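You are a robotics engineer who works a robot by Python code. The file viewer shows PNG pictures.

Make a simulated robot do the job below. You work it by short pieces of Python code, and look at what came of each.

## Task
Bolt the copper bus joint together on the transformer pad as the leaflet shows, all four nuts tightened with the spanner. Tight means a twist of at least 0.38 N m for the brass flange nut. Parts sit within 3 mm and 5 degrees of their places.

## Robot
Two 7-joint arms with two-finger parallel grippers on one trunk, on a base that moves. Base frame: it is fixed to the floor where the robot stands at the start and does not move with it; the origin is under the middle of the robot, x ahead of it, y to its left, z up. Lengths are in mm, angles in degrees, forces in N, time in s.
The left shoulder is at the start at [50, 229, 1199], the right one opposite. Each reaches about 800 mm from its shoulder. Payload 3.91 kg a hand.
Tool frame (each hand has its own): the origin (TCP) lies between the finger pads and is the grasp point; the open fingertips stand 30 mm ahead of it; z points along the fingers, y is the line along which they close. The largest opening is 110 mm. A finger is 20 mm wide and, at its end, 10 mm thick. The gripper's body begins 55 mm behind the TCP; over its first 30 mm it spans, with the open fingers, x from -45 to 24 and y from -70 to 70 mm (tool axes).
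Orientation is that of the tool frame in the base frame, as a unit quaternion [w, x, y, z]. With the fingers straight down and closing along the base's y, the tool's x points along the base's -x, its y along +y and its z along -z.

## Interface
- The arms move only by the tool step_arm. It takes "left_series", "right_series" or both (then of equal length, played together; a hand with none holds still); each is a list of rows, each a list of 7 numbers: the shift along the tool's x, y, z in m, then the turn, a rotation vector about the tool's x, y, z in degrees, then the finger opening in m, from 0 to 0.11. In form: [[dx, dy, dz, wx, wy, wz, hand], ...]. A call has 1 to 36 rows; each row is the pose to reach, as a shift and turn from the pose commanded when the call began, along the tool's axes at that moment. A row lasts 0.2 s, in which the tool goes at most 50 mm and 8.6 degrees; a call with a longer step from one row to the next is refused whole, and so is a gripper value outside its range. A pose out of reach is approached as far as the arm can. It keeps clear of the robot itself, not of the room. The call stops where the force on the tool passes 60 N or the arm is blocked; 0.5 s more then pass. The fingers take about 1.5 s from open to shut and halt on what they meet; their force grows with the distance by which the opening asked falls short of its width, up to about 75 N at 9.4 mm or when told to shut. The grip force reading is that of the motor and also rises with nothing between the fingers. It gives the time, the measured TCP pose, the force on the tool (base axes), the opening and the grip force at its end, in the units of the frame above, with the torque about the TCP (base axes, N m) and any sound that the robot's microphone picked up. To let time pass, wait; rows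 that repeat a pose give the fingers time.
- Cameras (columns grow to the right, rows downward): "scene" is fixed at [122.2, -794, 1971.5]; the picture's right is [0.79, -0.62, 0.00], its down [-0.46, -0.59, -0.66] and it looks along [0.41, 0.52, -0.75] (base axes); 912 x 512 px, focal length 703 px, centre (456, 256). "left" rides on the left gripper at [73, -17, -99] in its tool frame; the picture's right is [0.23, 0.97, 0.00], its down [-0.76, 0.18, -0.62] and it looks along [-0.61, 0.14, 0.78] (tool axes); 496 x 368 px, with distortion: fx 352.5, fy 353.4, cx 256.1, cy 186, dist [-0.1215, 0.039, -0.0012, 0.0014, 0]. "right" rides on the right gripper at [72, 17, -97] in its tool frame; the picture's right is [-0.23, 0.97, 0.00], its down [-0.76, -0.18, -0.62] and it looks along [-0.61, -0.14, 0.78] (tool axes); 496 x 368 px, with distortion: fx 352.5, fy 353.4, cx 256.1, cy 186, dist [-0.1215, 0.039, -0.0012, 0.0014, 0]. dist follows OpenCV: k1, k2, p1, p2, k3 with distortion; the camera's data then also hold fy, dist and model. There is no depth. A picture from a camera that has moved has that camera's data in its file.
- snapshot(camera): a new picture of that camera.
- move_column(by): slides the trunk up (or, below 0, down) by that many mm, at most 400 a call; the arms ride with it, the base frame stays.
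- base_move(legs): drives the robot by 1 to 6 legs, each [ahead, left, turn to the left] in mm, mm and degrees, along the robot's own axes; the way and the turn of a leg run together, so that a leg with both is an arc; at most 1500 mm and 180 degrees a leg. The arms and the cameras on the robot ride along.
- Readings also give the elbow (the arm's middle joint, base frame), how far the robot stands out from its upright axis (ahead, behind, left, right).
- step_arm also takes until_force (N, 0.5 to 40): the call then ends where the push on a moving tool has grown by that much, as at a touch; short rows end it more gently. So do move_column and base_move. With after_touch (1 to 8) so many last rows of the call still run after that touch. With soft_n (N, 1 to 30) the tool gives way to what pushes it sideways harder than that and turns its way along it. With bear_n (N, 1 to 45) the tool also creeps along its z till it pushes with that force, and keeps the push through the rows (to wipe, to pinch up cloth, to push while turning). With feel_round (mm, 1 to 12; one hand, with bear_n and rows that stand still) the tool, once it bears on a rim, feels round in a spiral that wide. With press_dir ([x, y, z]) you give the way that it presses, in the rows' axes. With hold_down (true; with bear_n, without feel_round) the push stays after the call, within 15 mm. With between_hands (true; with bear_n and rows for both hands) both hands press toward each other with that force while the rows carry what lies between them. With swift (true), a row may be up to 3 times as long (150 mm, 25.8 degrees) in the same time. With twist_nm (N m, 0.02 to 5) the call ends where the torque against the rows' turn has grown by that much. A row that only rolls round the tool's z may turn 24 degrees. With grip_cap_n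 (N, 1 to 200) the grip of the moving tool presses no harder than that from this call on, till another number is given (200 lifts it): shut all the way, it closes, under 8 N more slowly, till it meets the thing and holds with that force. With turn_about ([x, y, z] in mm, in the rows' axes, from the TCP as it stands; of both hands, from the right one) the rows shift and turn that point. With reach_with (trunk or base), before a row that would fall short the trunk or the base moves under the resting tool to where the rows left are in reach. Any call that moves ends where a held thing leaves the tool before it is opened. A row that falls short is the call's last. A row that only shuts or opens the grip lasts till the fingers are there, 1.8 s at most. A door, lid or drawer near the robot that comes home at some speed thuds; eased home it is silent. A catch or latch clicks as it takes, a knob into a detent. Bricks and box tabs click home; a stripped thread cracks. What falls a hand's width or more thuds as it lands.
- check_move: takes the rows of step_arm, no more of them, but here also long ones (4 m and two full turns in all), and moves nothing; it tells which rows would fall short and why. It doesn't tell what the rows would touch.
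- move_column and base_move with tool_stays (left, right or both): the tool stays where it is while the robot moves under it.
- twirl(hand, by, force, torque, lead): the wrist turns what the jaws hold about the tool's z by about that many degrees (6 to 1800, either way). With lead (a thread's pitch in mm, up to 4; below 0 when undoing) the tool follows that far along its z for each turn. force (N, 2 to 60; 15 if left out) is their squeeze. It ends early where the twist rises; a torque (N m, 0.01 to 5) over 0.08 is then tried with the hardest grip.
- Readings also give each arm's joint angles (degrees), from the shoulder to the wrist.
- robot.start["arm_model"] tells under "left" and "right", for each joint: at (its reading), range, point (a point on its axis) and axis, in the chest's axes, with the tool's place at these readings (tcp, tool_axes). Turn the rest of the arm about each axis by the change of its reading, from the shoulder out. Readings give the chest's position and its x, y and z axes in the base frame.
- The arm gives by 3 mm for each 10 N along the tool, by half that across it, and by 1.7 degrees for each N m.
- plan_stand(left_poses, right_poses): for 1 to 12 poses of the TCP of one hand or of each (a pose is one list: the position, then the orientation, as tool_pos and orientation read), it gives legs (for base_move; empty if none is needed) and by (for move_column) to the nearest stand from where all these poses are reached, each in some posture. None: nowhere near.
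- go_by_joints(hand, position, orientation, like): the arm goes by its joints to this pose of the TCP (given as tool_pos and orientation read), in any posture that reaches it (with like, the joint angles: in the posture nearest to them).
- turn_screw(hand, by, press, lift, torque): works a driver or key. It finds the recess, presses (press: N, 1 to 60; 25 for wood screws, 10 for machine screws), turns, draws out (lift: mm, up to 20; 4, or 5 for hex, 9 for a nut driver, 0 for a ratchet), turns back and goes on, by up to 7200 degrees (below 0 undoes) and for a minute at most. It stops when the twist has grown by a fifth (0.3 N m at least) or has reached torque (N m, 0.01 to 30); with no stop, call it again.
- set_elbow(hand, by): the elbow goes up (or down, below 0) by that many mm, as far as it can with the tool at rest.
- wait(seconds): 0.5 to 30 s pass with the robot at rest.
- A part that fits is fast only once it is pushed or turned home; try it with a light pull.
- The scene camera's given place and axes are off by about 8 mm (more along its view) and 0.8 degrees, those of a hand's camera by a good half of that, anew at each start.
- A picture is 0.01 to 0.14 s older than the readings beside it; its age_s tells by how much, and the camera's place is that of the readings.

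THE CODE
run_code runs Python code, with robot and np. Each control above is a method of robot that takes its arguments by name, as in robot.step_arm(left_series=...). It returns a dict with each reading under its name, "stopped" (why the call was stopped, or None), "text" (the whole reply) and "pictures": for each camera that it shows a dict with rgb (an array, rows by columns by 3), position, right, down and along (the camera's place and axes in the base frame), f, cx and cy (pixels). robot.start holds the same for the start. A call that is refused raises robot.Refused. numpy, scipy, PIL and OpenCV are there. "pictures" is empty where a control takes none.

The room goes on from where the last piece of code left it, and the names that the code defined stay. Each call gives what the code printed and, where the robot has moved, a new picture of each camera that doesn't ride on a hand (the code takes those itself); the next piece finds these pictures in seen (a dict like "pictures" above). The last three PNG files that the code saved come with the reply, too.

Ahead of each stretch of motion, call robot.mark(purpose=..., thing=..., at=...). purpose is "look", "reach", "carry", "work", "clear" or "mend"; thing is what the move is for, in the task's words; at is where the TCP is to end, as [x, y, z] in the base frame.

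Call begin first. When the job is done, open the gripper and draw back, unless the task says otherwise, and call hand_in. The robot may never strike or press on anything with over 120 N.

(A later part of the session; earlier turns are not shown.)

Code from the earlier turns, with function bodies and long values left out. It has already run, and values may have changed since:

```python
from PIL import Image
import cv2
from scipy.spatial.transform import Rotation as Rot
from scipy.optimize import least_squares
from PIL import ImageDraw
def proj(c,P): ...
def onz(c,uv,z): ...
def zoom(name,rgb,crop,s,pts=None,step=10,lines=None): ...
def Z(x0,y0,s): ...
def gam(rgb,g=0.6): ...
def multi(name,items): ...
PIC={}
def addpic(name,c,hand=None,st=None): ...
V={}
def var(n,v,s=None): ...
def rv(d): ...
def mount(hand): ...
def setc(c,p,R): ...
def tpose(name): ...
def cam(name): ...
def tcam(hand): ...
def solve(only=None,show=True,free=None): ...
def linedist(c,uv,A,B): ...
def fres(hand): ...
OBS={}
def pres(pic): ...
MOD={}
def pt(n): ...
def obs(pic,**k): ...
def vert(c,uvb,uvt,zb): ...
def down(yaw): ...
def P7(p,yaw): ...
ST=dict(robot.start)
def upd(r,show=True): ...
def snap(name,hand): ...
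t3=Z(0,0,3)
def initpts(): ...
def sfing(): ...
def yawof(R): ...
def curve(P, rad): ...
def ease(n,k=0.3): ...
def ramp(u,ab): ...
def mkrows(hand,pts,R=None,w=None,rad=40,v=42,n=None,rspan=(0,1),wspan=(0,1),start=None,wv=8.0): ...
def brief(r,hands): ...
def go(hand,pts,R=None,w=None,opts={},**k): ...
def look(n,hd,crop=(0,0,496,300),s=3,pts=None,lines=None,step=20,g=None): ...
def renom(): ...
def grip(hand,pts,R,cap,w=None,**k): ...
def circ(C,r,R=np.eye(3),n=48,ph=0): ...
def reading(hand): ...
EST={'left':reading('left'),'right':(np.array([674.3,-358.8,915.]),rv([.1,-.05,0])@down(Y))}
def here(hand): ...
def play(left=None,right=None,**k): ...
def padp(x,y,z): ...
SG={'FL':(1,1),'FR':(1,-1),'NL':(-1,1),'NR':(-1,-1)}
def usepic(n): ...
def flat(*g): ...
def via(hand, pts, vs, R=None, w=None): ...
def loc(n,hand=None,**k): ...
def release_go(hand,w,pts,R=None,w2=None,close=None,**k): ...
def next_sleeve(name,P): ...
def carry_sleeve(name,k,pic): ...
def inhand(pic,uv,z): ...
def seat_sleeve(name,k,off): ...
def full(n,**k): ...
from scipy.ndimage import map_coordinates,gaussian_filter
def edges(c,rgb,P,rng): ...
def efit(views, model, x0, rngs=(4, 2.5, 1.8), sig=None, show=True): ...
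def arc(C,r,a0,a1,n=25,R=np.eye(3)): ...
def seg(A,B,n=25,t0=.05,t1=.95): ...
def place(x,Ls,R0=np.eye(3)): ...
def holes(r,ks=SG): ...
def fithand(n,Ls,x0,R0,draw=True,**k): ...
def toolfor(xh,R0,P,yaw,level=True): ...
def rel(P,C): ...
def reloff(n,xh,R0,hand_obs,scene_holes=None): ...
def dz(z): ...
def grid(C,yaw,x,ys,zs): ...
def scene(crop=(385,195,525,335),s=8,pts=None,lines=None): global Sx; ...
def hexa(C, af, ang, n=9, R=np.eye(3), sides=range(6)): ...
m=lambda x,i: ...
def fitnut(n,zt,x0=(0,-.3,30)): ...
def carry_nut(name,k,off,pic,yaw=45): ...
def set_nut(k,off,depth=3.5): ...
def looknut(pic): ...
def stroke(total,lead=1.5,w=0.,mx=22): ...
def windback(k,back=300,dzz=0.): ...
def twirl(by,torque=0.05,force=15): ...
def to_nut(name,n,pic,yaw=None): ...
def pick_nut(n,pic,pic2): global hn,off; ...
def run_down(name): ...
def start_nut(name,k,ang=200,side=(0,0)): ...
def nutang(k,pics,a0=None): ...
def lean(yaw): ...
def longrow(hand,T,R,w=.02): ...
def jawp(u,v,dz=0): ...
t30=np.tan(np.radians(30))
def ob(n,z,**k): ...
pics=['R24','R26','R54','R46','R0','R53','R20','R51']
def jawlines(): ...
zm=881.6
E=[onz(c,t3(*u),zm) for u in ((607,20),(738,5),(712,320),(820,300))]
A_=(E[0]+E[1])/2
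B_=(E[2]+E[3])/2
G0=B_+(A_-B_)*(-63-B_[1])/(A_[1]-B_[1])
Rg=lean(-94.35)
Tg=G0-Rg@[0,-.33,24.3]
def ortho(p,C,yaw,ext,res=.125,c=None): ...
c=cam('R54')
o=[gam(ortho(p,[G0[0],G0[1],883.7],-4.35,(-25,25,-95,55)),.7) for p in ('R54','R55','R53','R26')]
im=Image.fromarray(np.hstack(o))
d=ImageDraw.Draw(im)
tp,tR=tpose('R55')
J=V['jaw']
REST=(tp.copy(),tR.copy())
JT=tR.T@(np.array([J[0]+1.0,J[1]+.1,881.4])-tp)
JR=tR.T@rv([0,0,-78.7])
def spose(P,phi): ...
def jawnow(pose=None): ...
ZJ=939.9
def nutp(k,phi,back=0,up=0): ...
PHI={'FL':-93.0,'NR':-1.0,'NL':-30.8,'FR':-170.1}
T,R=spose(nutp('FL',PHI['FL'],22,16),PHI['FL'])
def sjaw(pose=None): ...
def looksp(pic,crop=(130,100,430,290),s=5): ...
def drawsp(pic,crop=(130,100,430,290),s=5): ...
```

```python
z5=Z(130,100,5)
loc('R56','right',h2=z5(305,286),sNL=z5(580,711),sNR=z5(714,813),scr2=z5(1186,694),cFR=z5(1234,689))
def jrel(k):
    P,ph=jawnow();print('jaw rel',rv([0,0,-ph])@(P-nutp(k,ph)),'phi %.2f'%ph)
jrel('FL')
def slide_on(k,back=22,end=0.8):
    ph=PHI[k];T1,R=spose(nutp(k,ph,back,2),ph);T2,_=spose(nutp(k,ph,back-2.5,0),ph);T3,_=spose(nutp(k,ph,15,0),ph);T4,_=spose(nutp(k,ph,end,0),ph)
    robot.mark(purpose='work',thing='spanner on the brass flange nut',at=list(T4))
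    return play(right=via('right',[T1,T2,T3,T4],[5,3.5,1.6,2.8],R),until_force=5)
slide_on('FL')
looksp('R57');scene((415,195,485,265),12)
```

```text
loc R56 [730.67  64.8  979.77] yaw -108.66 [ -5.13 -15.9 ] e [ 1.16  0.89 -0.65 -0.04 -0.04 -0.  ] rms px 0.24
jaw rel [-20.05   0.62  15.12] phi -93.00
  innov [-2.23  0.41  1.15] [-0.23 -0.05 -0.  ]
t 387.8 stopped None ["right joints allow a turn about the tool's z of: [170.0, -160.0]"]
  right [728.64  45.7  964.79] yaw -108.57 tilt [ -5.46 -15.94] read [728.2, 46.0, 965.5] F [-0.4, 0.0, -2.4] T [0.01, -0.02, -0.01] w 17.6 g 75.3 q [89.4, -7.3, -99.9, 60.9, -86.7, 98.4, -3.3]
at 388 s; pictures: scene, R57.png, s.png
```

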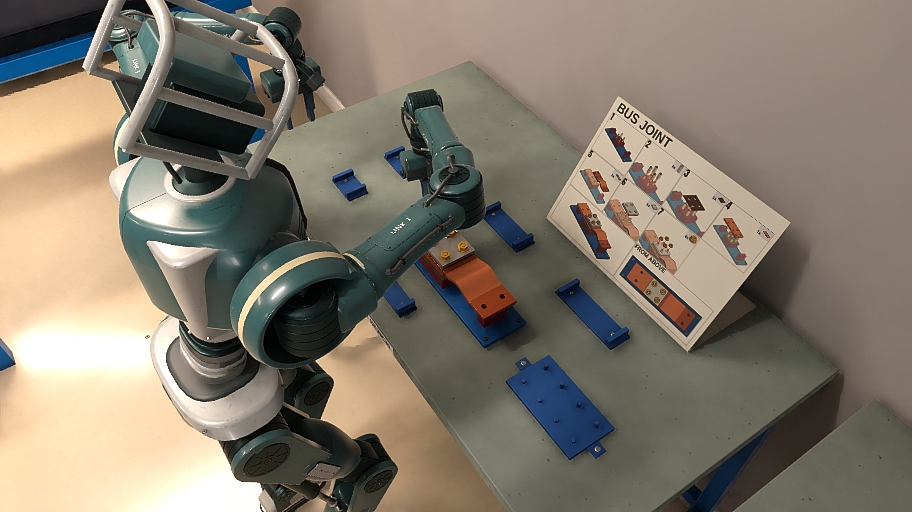

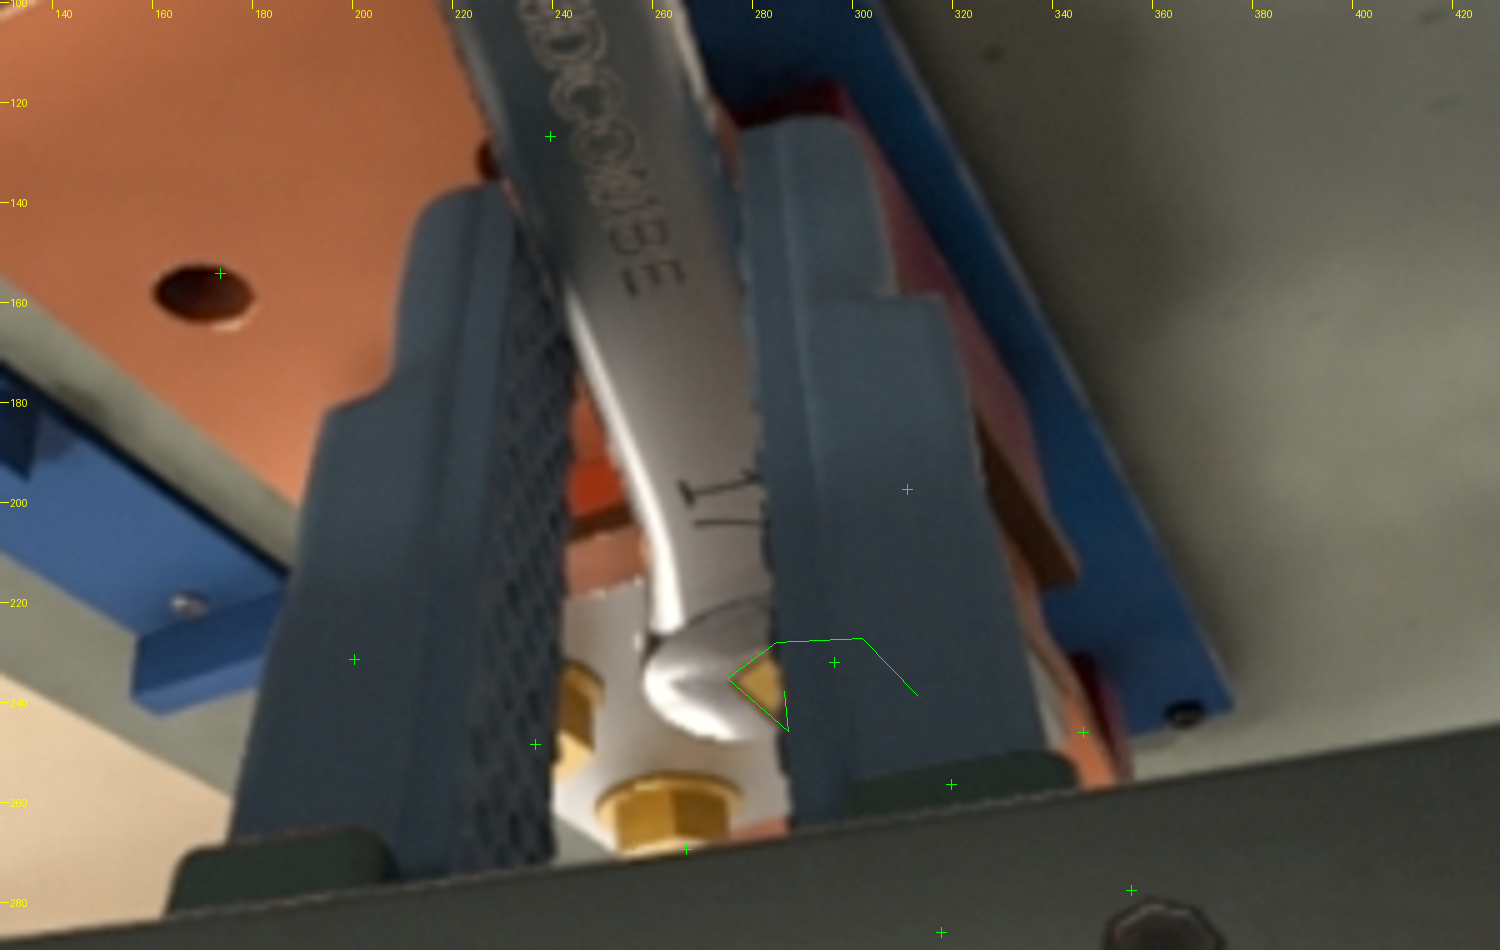

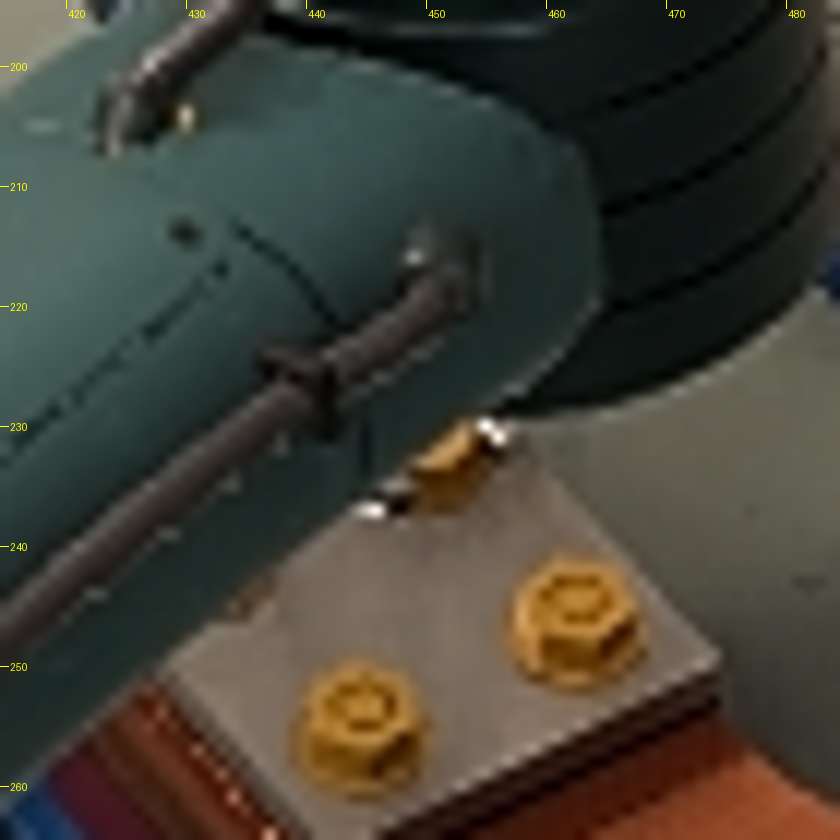

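```python
e0=EST['right']
loc('R57','right',h2=z5(204,297),scr2=z5(1186,715),cFR=z5(1237,710),sNR=z5(673,863))
jrel('FL')
def tau(k,r=None):
    r=r or ST;rr_=np.array(r['right_tool_pos'])-pt('s'+k);F=np.array(r['right_force'])
    t=r['right_ft_torque'][2]+np.cross(rr_,F)[2]/1000;print('TAU %.3f'%t,'Tz',r['right_ft_torque'][2],'phi read %.2f'%jawnow(reading('right'))[1]);return t
def turn(k,deg,step,**kw):
    tp,tR=here('right');ax=tR.T@[0,0,-1.];n=int(np.ceil(abs(deg)/step))
    rows=[[0.,0,0,*[float(x) for x in ax*deg*(i+1)/n],0.] for i in range(n)]
    r=play(right=rows,turn_about=[float(x) for x in JT],**kw);tau(k,r);return r
tau('FL')
robot.mark(purpose='work',thing='tighten the far left brass flange nut',at=list(spose(nutp('FL',-105),-105)[0]))
r=turn('FL',15,.75,twist_nm=0.25)
looksp('R58')
```

```text
loc R57 [728.95  46.43 964.26] yaw -108.63 [ -5.41 -16.21] e [ 2.61  0.41 -1.47 -0.06 -0.05 -0.02] rms px 0.29
jaw rel [-1.48 -0.27  0.2 ] phi -93.01
TAU 0.023 Tz -0.01 phi read -93.00
  innov [-0.99 -0.27  1.25] [0.33 0.1  0.14]
t 392.0 stopped None ["right joints allow a turn about the tool's z of: [170.0, -170.0]"]
  right [748.89  37.28 964.57] yaw -123.57 tilt [ -9.43 -14.18] read [747.6, 36.7, 965.4] F [-0.1, 0.7, -2.5] T [0.05, -0.1, 0.07] w 17.6 g 75.0 q [88.5, -7.9, -98.9, 52.4, -84.5, 99.3, 3.9]
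TAU 0.107 Tz 0.07 phi read -107.87
at 392 s; pictures: scene, R58.png
```

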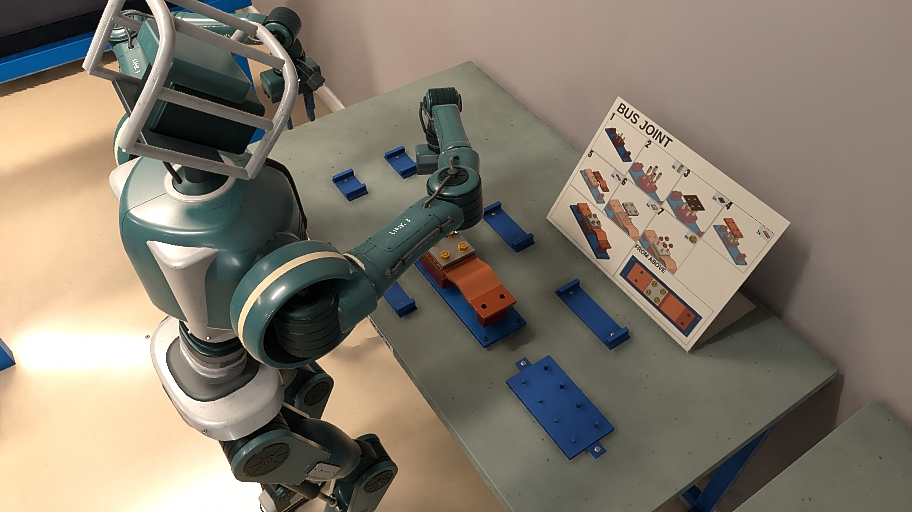

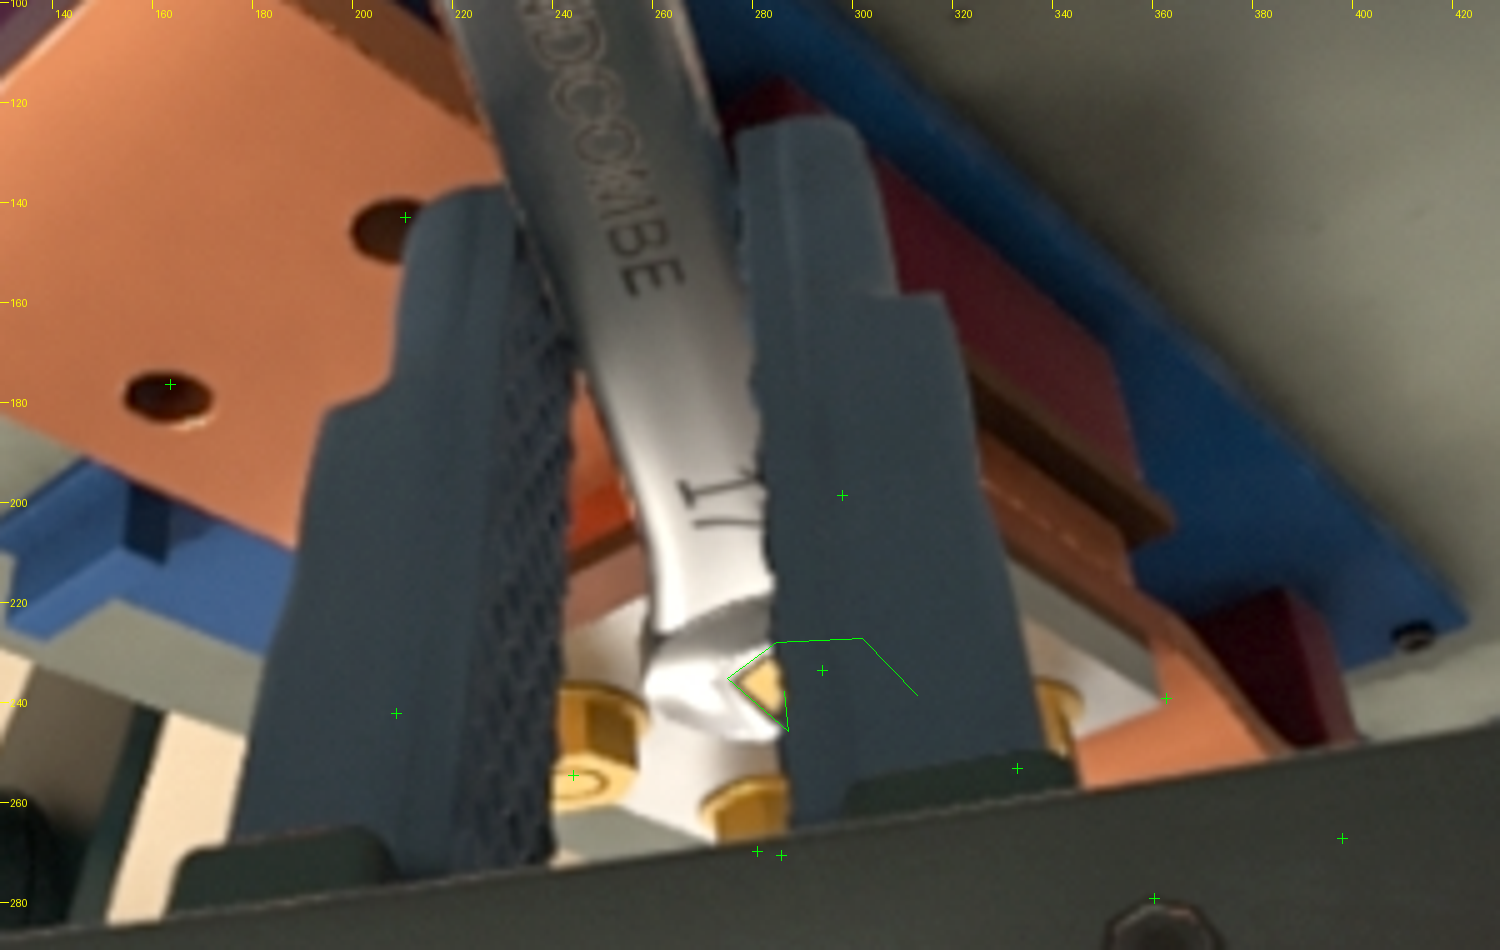

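```python
loc('R58',h2=z5(168,398),scr2=z5(1414,637),cFR=z5(1470,622),sNL=z5(572,783))
r=turn('FL',20,1.25,twist_nm=0.3)
looksp('R59')
```

```text
loc R58 [749.46  37.77 964.84] yaw -123.44 [ -9.41 -14.11] e [ 1.04  0.5  -0.73 -0.16 -0.08 -0.03] rms px 0.20
  innov [-1.46  0.4   1.87] [0.08 0.04 0.64]
t 396.3 stopped None ["right joints allow a turn about the tool's z of: [160.0, -180.0]"]
  right [770.5   17.8  965.04] yaw -143.40 tilt [-13.7  -10.12] read [768.9, 17.8, 967.0] F [2.8, 2.2, 0.0] T [-0.09, -0.11, 0.41] w 17.6 g 74.7 q [87.5, -6.8, -97.6, 45.3, -82.0, 99.7, 15.2]
TAU 0.400 Tz 0.41 phi read -127.33
at 396 s; pictures: scene, R59.png
```

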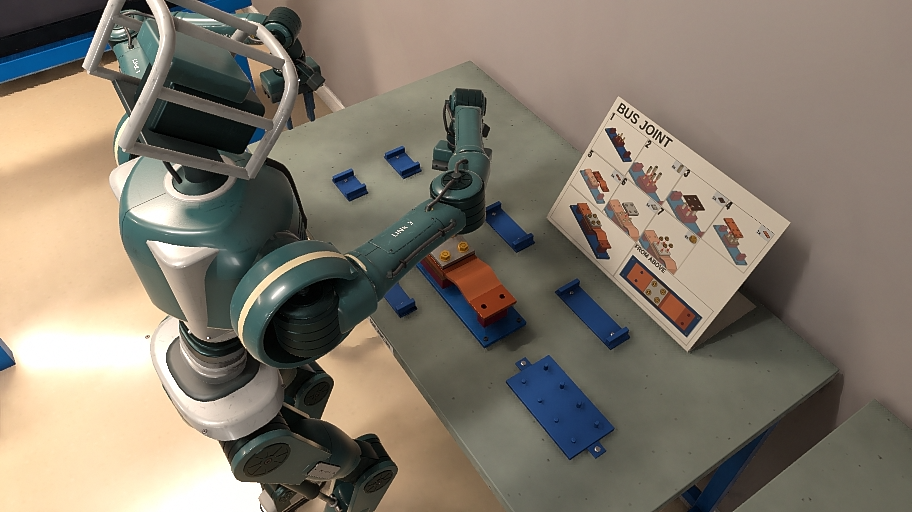

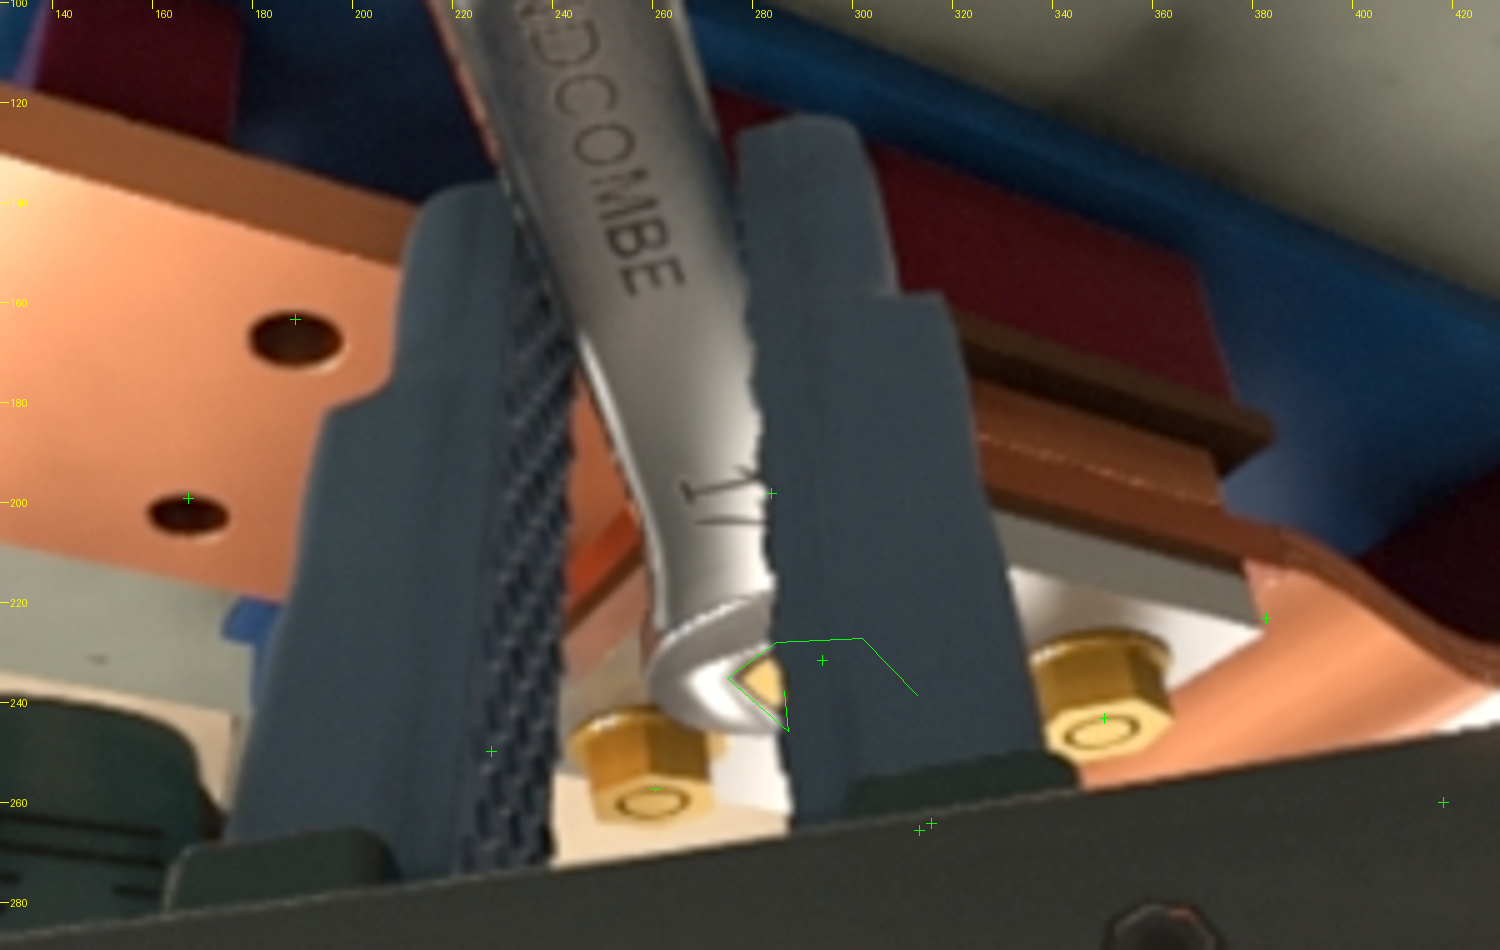

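```python
r=turn('FL',9,1.15,twist_nm=0.2)
looksp('R60')
```

```text
innov [0.18 1.29 1.8 ] [ 0.11 -0.27  0.35]
t 398.3 stopped None ["right joints allow a turn about the tool's z of: [150.0, -190.0]"]
  right [777.97   7.09 965.49] yaw -152.31 tilt [-15.04  -7.85] read [776.9, 7.5, 967.4] F [2.4, 5.1, 0.6] T [-0.01, -0.1, 0.4] w 17.6 g 75.1 q [87.3, -4.9, -96.8, 44.7, -80.8, 99.2, 21.9]
TAU 0.663 Tz 0.4 phi read -136.46
at 398 s; pictures: scene, R60.png
```

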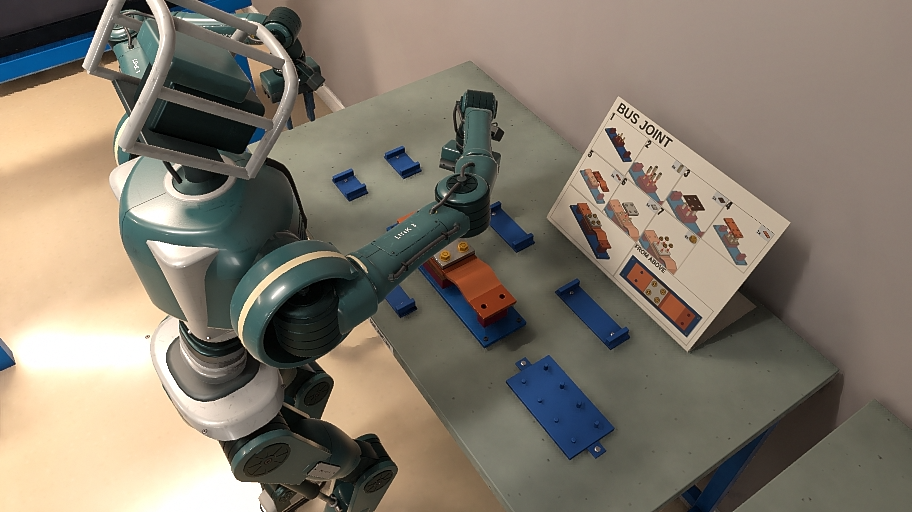

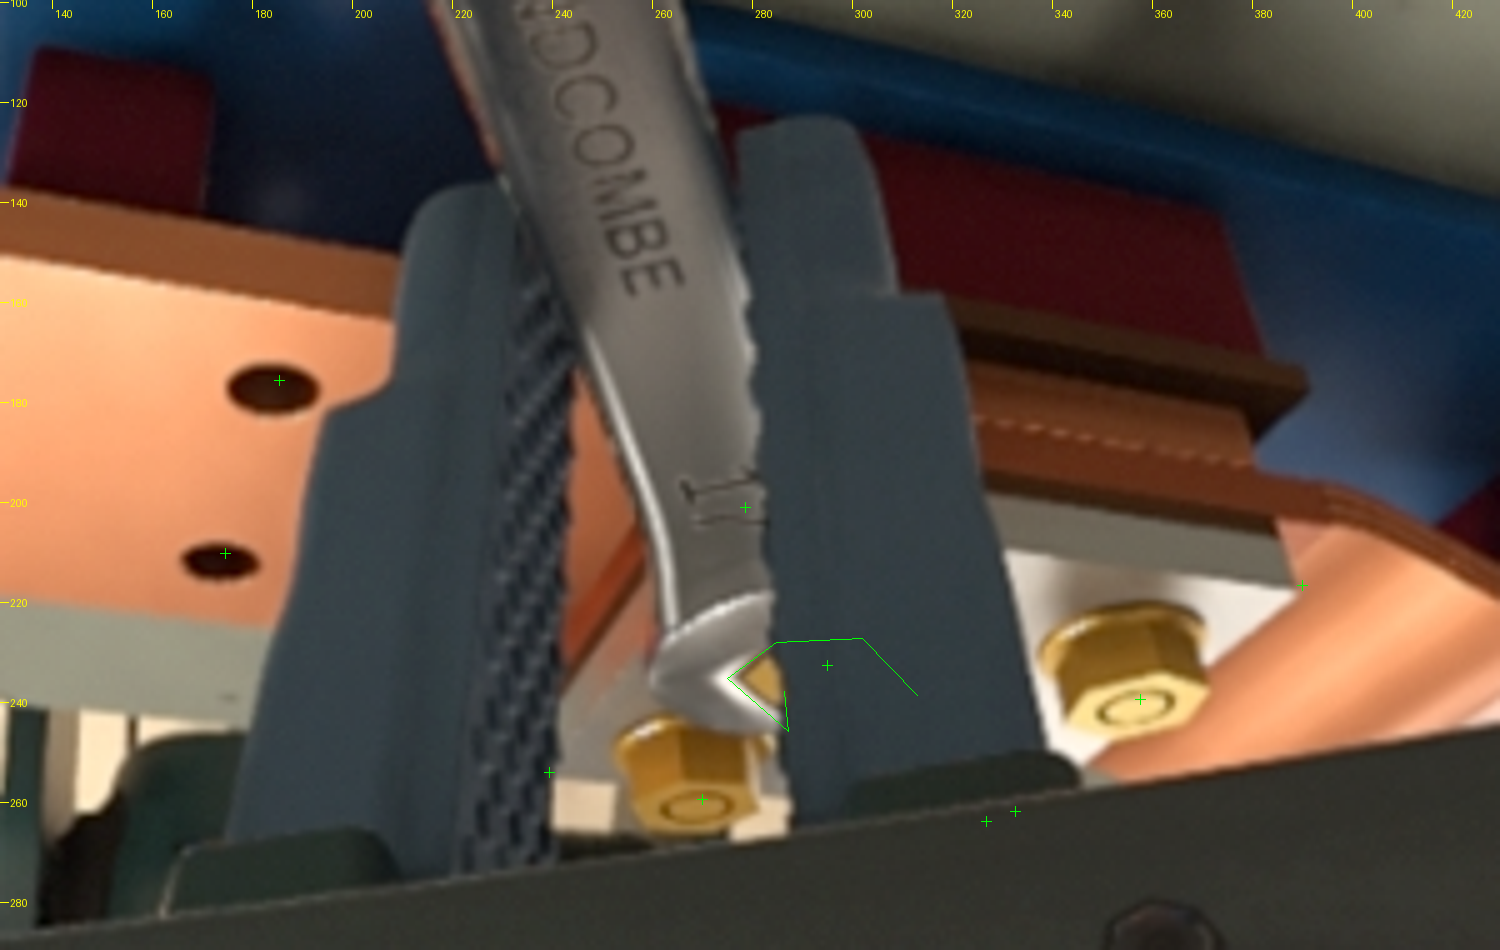

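```python
def mean_tau(k):
    r=upd(robot.wait(seconds=0.5),False);print([l for l in r['text'].split('\n') if 'force' in l or 'torque' in l or 'sound' in l]);return tau(k,r)
mean_tau('FL')
loc('R60',h1=z5(274,391),h2=z5(220,563),sFR=z5(1136,708),sNL=z5(698,807))
print(jawnow(tpose('R60')),jawnow())
def jaw_path(pts,phi1,rad,unload=3.5,rspan=(.1,1),v=25,wv=7.8):
    p0,R0_=here('right');P0,ph0=jawnow();phi1=ph0+(phi1-ph0+180)%360-180
    rows=[]
    def row(P,ph,R=None):
        T,R=spose(P,ph) if R is None else (P-R@JT,R)
        return [float(x) for x in [*(R0_.T@(T-p0)/1000),*np.degrees(Rot.from_matrix(R0_.T@R).as_rotvec()),0]]
    if unload:
        rows+=[row(P0,0,rv([0,0,unload*f])@R0_) for f in (.6,1)];ph0+=unload
    rows+=[row(P0+[0,0,z],ph0) for z in (2,7,13)]
    out,s=curve([P0+[0,0,13]]+list(pts),rad)
    for m in range(4,32):
        u=ease(m,.25);du=np.diff(np.r_[0,u]).max()
        if du*s[-1]<=v and du*abs(phi1-ph0)<=wv:break
    for ui in u: rows.append(row(np.array([np.interp(ui*s[-1],s,out[:,k]) for k in range(3)]),ph0+(phi1-ph0)*ui))
    return rows
def to_next(k,pic):
    P0,_=jawnow();P1=nutp(k,PHI[k],22,16);rows=jaw_path([(P0+P1)/2+[0,0,17],P1],PHI[k],30)
    print(len(rows),robot.check_move(right_series=rows)['text'])
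    robot.mark(purpose='carry',thing='spanner',at=list(spose(P1,PHI[k])[0]))
    play(right=rows);looksp(pic)
to_next('NR','R61')
```

```text
['left_force: [-0.2, 0.5, 0.3]', 'left_mean force: [-0.04, 0.52, 0.25]', 'left_ft_torque: [-0.01, -0.03, -0.02]', 'left_finger_force: 0.0', 'right_force: [3.1, 2.7, -1.1]', 'right_mean force: [3.23, 3.74, -0.17]', 'right_ft_torque: [0.04, -0.09, 0.32]', 'right_finger_force: 75.2']
TAU 0.380 Tz 0.32 phi read -136.52
loc R60 [779.4    7.85 965.63] yaw -152.06 [-14.78  -7.92] e [ 0.69 -0.48 -0.93 -0.04 -0.05  0.02] rms px 0.11
(array([705.98, -34.28, 940.99]), np.float64(-136.44644299729524)) (array([704.25, -34.68, 941.14]), np.float64(-136.72843596621374))
26 every row is in reach
  innov [-0.99 -1.17  1.22] [ 0.24  0.49 -0.47]
t 404.5 stopped None ["right joints allow a turn about the tool's z of: [230.0, -130.0]"]
  right [555.32 -57.22 980.81] yaw -16.68 tilt [15.94 -4.89] read [554.2, -58.3, 982.4] F [-0.8, 0.3, -2.1] T [0.02, -0.01, -0.02] w 17.6 g 74.7 q [97.2, 20.1, -103.7, 135.2, -105.4, 88.7, -46.6]
at 404 s; pictures: scene, R61.png
```

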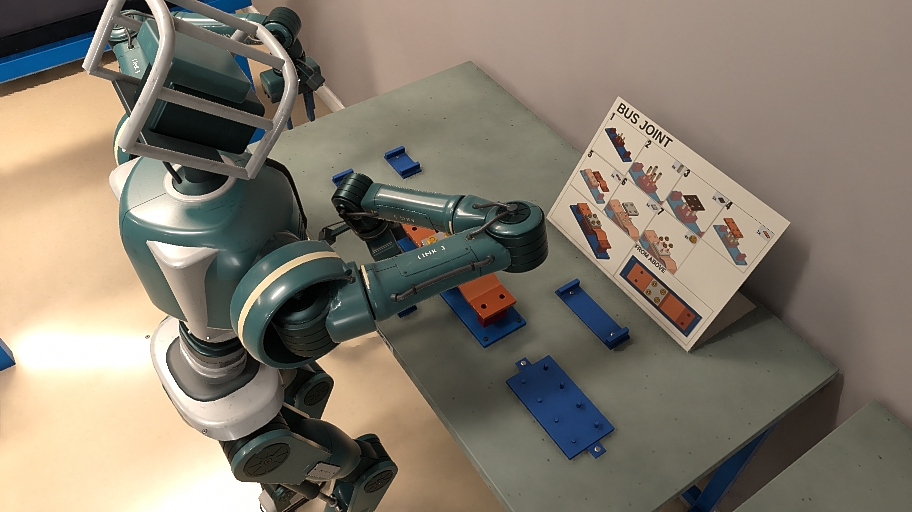

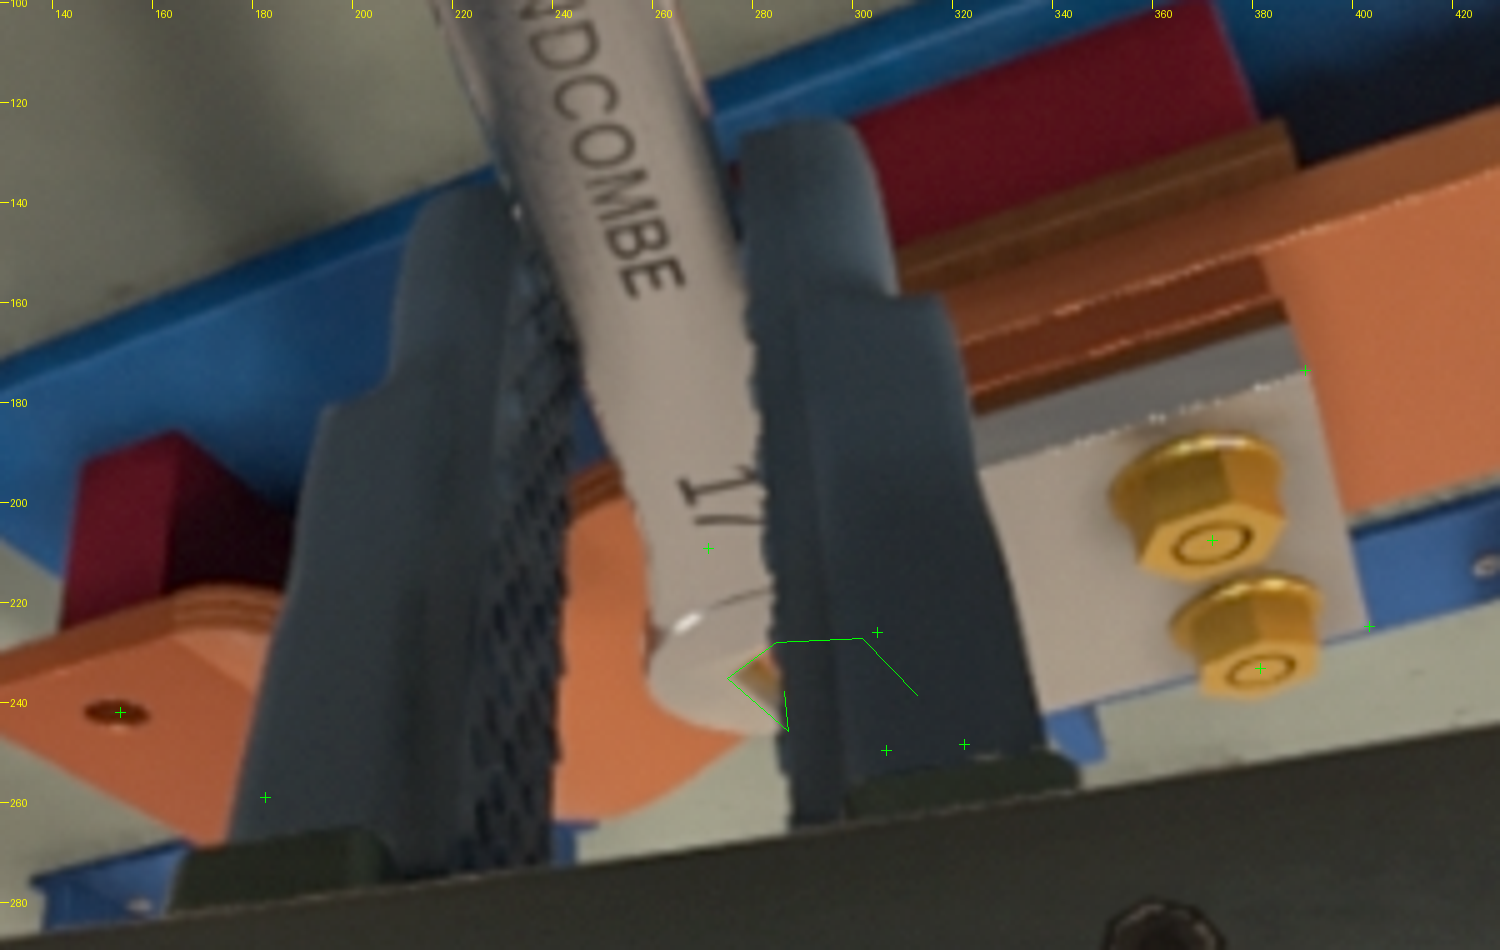

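```python
def shift(p,q,box):
    x0,y0,x1,y1=box
    def hp(n):
        g=PIC[n]['rgb'].astype(np.float32).mean(2);return (g/(gaussian_filter(g,2.5)+1)).astype(np.float32)
    A,B=hp(p),hp(q);yy,xx=np.mgrid[y0:y1,x0:x1];a_=A[y0:y1,x0:x1]-1
    o=least_squares(lambda d:((map_coordinates(B,[yy+d[1],xx+d[0]],order=3)-1)*d[2]-a_).ravel(),[.01,.01,1],diff_step=1e-2,x_scale=1);return o.x
for q in ('R56','R57','R58','R59','R60','R61'):print(q,shift('R55',q,(265,193,279,207)),shift('R55',q,(250,140,268,160)))
loc('R61','right',sNL=z5(1211,545),sFL=z5(1260,672),h3=z5(117,714))
jrel('NR');nutang('FL',['R61'],20);nutang('NL',['R61'],0)
```

```text
R56 [0.08 0.01 1.3 ] [0.03 0.02 0.72]
R57 [0.09 0.   1.27] [0.04 0.03 0.69]
R58 [ 0.06 -0.02  1.16] [0.03 0.05 0.43]
R59 [ 0.28 -0.25  1.33] [-0.09  0.15  0.31]
R60 [ 0.46 -0.37  1.34] [-0.14  0.27  0.33]
R61 [ 0.24 -0.46  1.09] [-0.11  0.33  0.22]
loc R61 [555.03 -57.84 980.85] yaw -16.99 [15.56 -4.8 ] e [ 0.26  0.16 -0.53 -0.02  0.01  0.05] rms px 0.11
jaw rel [-22.87  -1.56  15.54] phi -1.40
FL ['R61'] 14.040928885092121 [-0.56  0.03]
NL ['R61'] 59.066896456828744 [0.02 0.14]
at 404 s; pictures: none, as the robot has not moved
```

```python
JT0,JR0=JT.copy(),JR.copy();GP=np.array([0,-.33,24.3])
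def repitch(deg,dy=0):
    global JT,JR
    Q=rv([0,deg,0]);JT=GP+Q@(JT0-GP)+[0,dy,0];JR=Q@JR0;print('jaw shift (world)',REST[1]@(JT-JT0))
repitch(0.6,.2);jrel('NR')
slide_on('NR',end=0.5)
looksp('R62')
```

```text
jaw shift (world) [ 0.2   0.   -0.81]
jaw rel [-22.84  -1.36  14.73] phi -1.40
t 406.7 stopped stopped in row 9 (right hand): the force on the tool changed by as much as was asked; the commanded pose now lies on the row's line, as far along as the tool got ["right joints allow a turn about the tool's z of: [230.0, -130.0]", "stopped in row 9 (right hand): the force on the tool changed by as much as was asked; the commanded pose now lies on the row's line, as far along as the tool got"]
  right [558.64 -56.1  965.32] yaw -16.74 tilt [16.75 -4.99] read [558.9, -55.9, 965.3] F [-1.5, -0.5, -0.6] T [-0.02, -0.06, -0.09] w 17.6 g 75.2 q [95.5, 19.2, -106.4, 134.1, -109.6, 88.1, -46.2]
at 407 s; pictures: scene, R62.png
```

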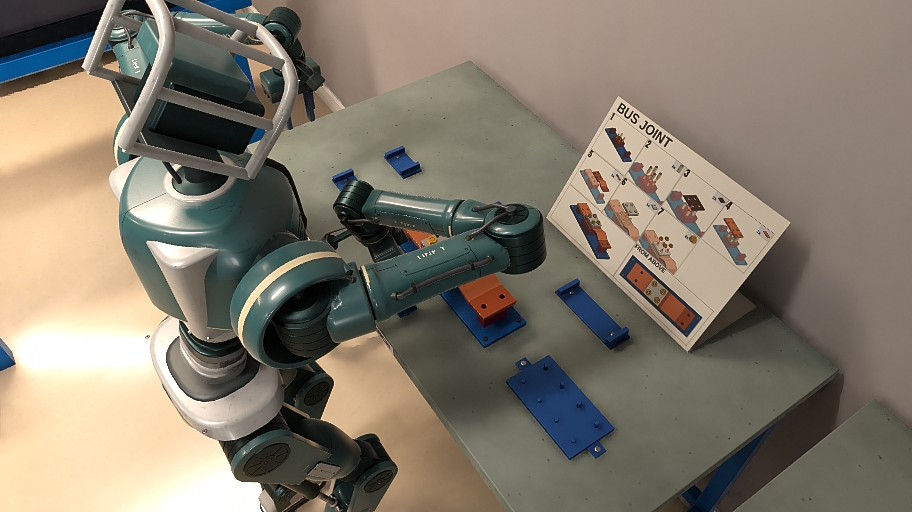

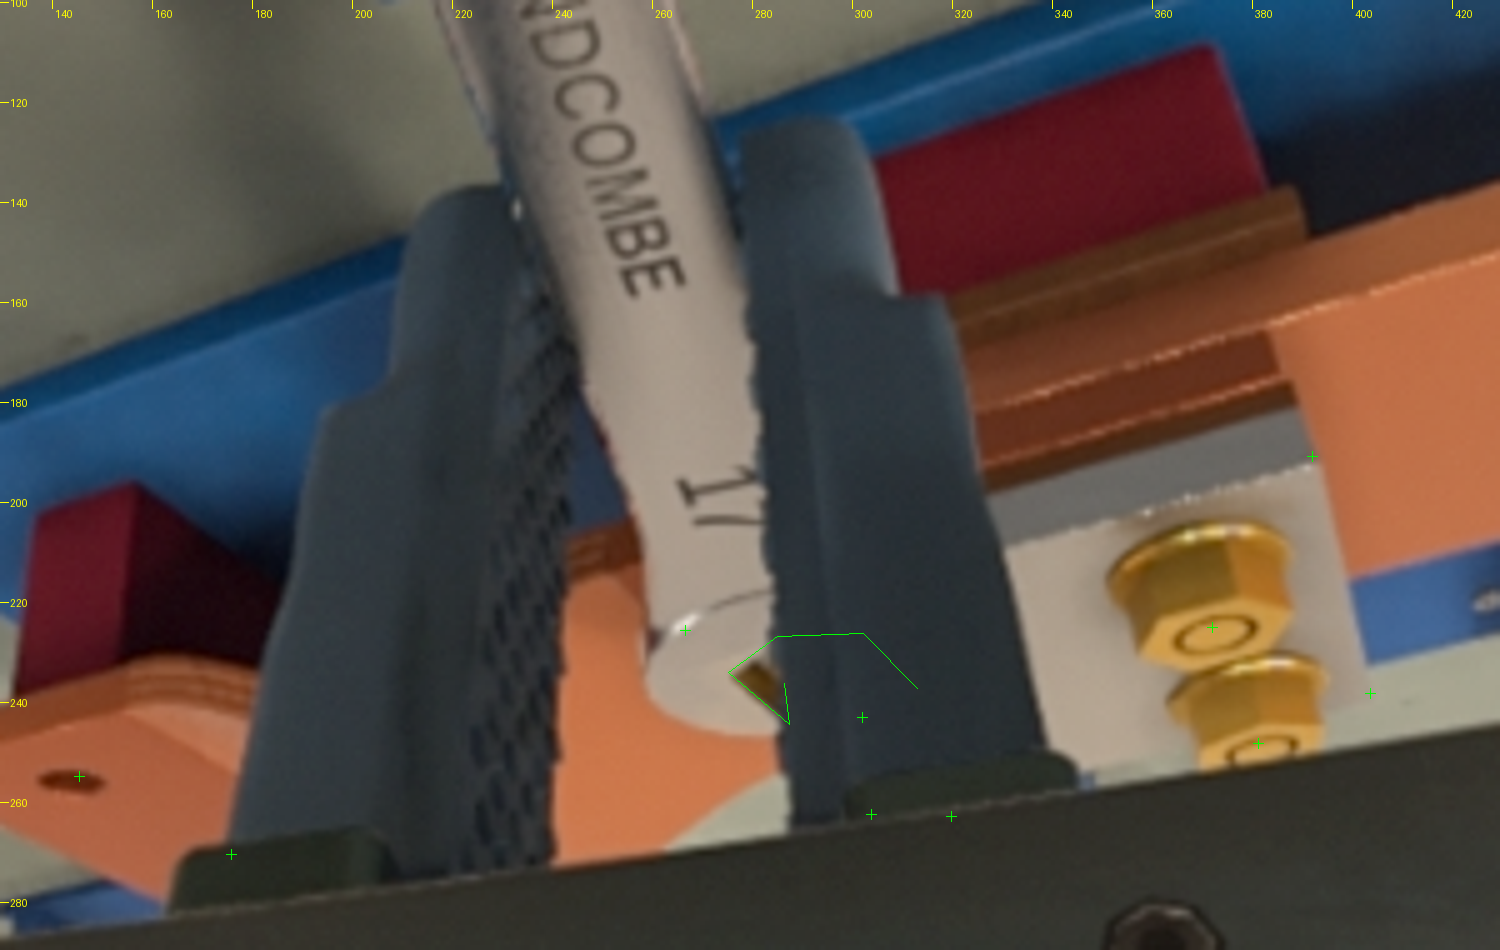

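```python
loc('R62','right',sNL=z5(1215,635),sFL=z5(1263,752),h3=z5(72,782))
jrel('NR');print(shift('R55','R62',(265,193,279,207)))
```

```text
loc R62 [559.5  -56.51 963.94] yaw -16.67 [16.75 -4.93] e [ 0.99 -0.31 -1.38 -0.01  0.06  0.06] rms px 0.25
jaw rel [-17.74   0.6   -0.34] phi -1.05
[ 0.06 -0.35  1.1 ]
at 407 s; pictures: none, as the robot has not moved
```

```python
def slide2(k,lat,up=0,end=.5):
    ph=PHI[k];P,_=jawnow();b=-(rv([0,0,-ph])@(P-nutp(k,ph)))[0];l=rv([0,0,ph])@[0,lat,0]
    T1,R=spose(nutp(k,ph,b+.3,up)+l,ph);T3,_=spose(nutp(k,ph,14,up)+l,ph);T4,_=spose(nutp(k,ph,end,up)+l,ph)
    return play(right=via('right',[T1,T3,T4],[.8,1.4,2.8],R),until_force=5)
slide2('NR',-.25,.2)
looksp('R63')
```

```text
innov [-0.42  0.71  0.87] [-0.27 -0.3   0.15]
t 409.2 stopped None ["right joints allow a turn about the tool's z of: [230.0, -130.0]"]
  right [576.66 -57.5  964.84] yaw -16.50 tilt [16.69 -5.13] read [576.8, -57.8, 966.8] F [0.3, -0.8, -0.7] T [-0.05, 0.08, -0.11] w 17.6 g 74.7 q [95.9, 20.4, -106.5, 131.6, -109.5, 87.1, -50.1]
at 409 s; pictures: scene, R63.png
```

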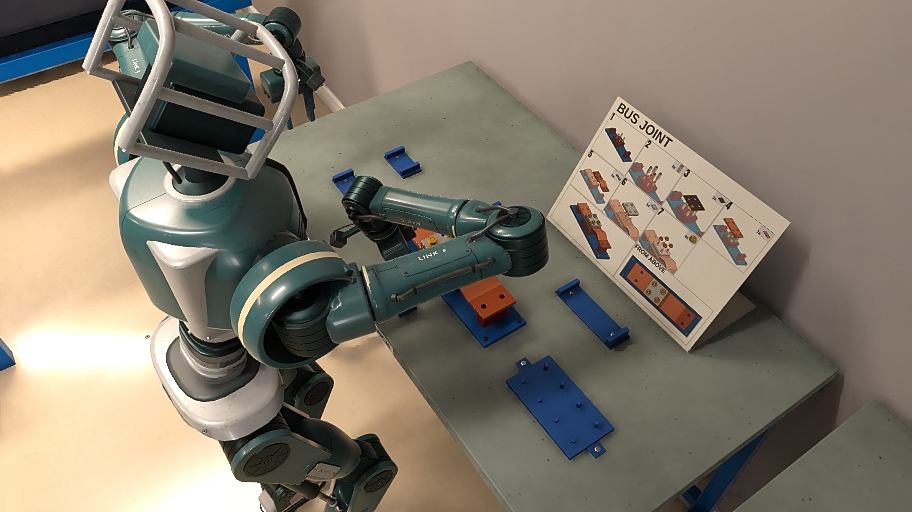

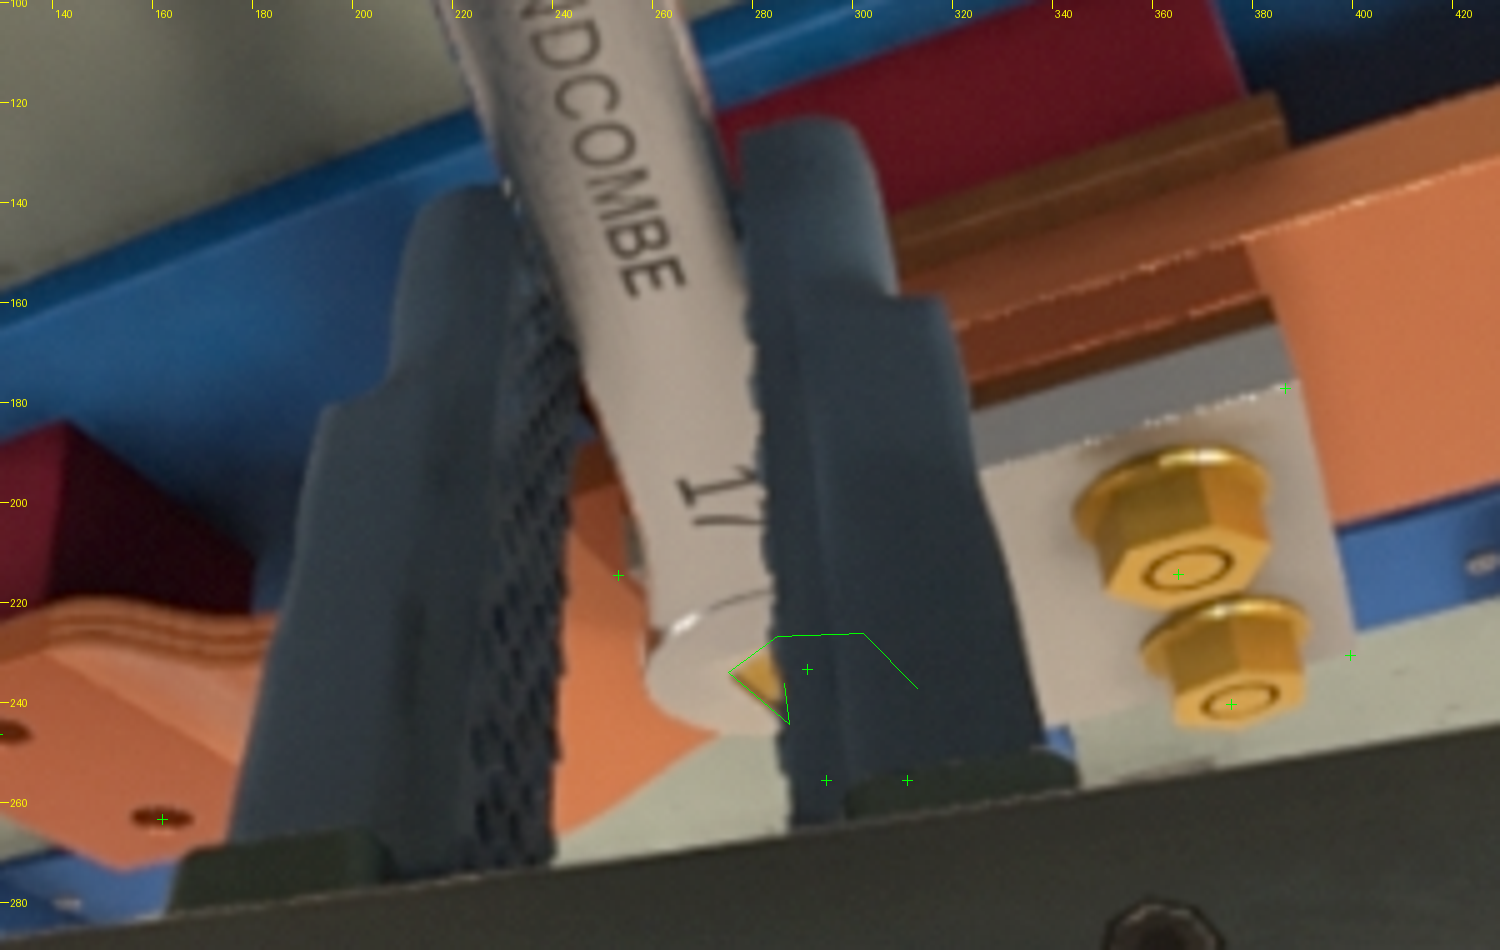

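```python
loc('R63','right',sNL=z5(1188,570),sFL=z5(1240,699),h4=z5(162,819));jrel('NR')
def tau(k,r=None):
    r=r or ST;rr_=np.array(r['right_tool_pos'])-pt('s'+k);F=np.array(r['right_mean force'] if 'right_mean force' in r and r is not ST else r['right_force'])
    t=r['right_ft_torque'][2]+np.cross(rr_,F)[2]/1000;print('TAU %.3f'%t,'Tz',r['right_ft_torque'][2],'F',F,'phi read %.2f'%jawnow(reading('right'))[1]);return t
def turn(k,deg,step,hold=3,**kw):
    tp,tR=here('right');ax=tR.T@[0,0,-1.];n=int(np.ceil(abs(deg)/step))+1
    rows=[[0.,0,0,*[float(x) for x in ax*deg*u],0.] for u in list(ease(n,.12))+[1]*hold]
    r=play(right=rows,turn_about=[float(x) for x in JT],**kw);tau(k,r);return r
robot.mark(purpose='work',thing='tighten the near right brass flange nut',at=list(spose(nutp('NR',-43),-43)[0]))
r=turn('NR',38,2,twist_nm=0.65)
looksp('R64')
```

```text
loc R63 [577.01 -57.83 964.66] yaw -16.37 [16.93 -5.16] e [ 0.9  -1.28 -0.19  0.07 -0.03  0.02] rms px 0.26
jaw rel [-0.05 -0.2   0.74] phi -0.82
  innov [-1.67 -0.78  0.28] [0.05 0.13 0.47]
t 413.8 stopped None ["right joints allow a turn about the tool's z of: [200.0, -150.0]"]
  right [607.14 -11.83 964.73] yaw -54.24 tilt [ 10.16 -14.46] read [605.6, -12.4, 966.7] F [-5.0, -4.2, -0.9] T [0.11, 0.07, 0.09] w 17.6 g 74.8 q [92.2, 8.8, -101.6, 111.8, -98.8, 95.3, -22.6]
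TAU 0.573 Tz 0.09 F [-4.45 -3.47 -1.51] phi read -38.36
at 414 s; pictures: scene, R64.png
```

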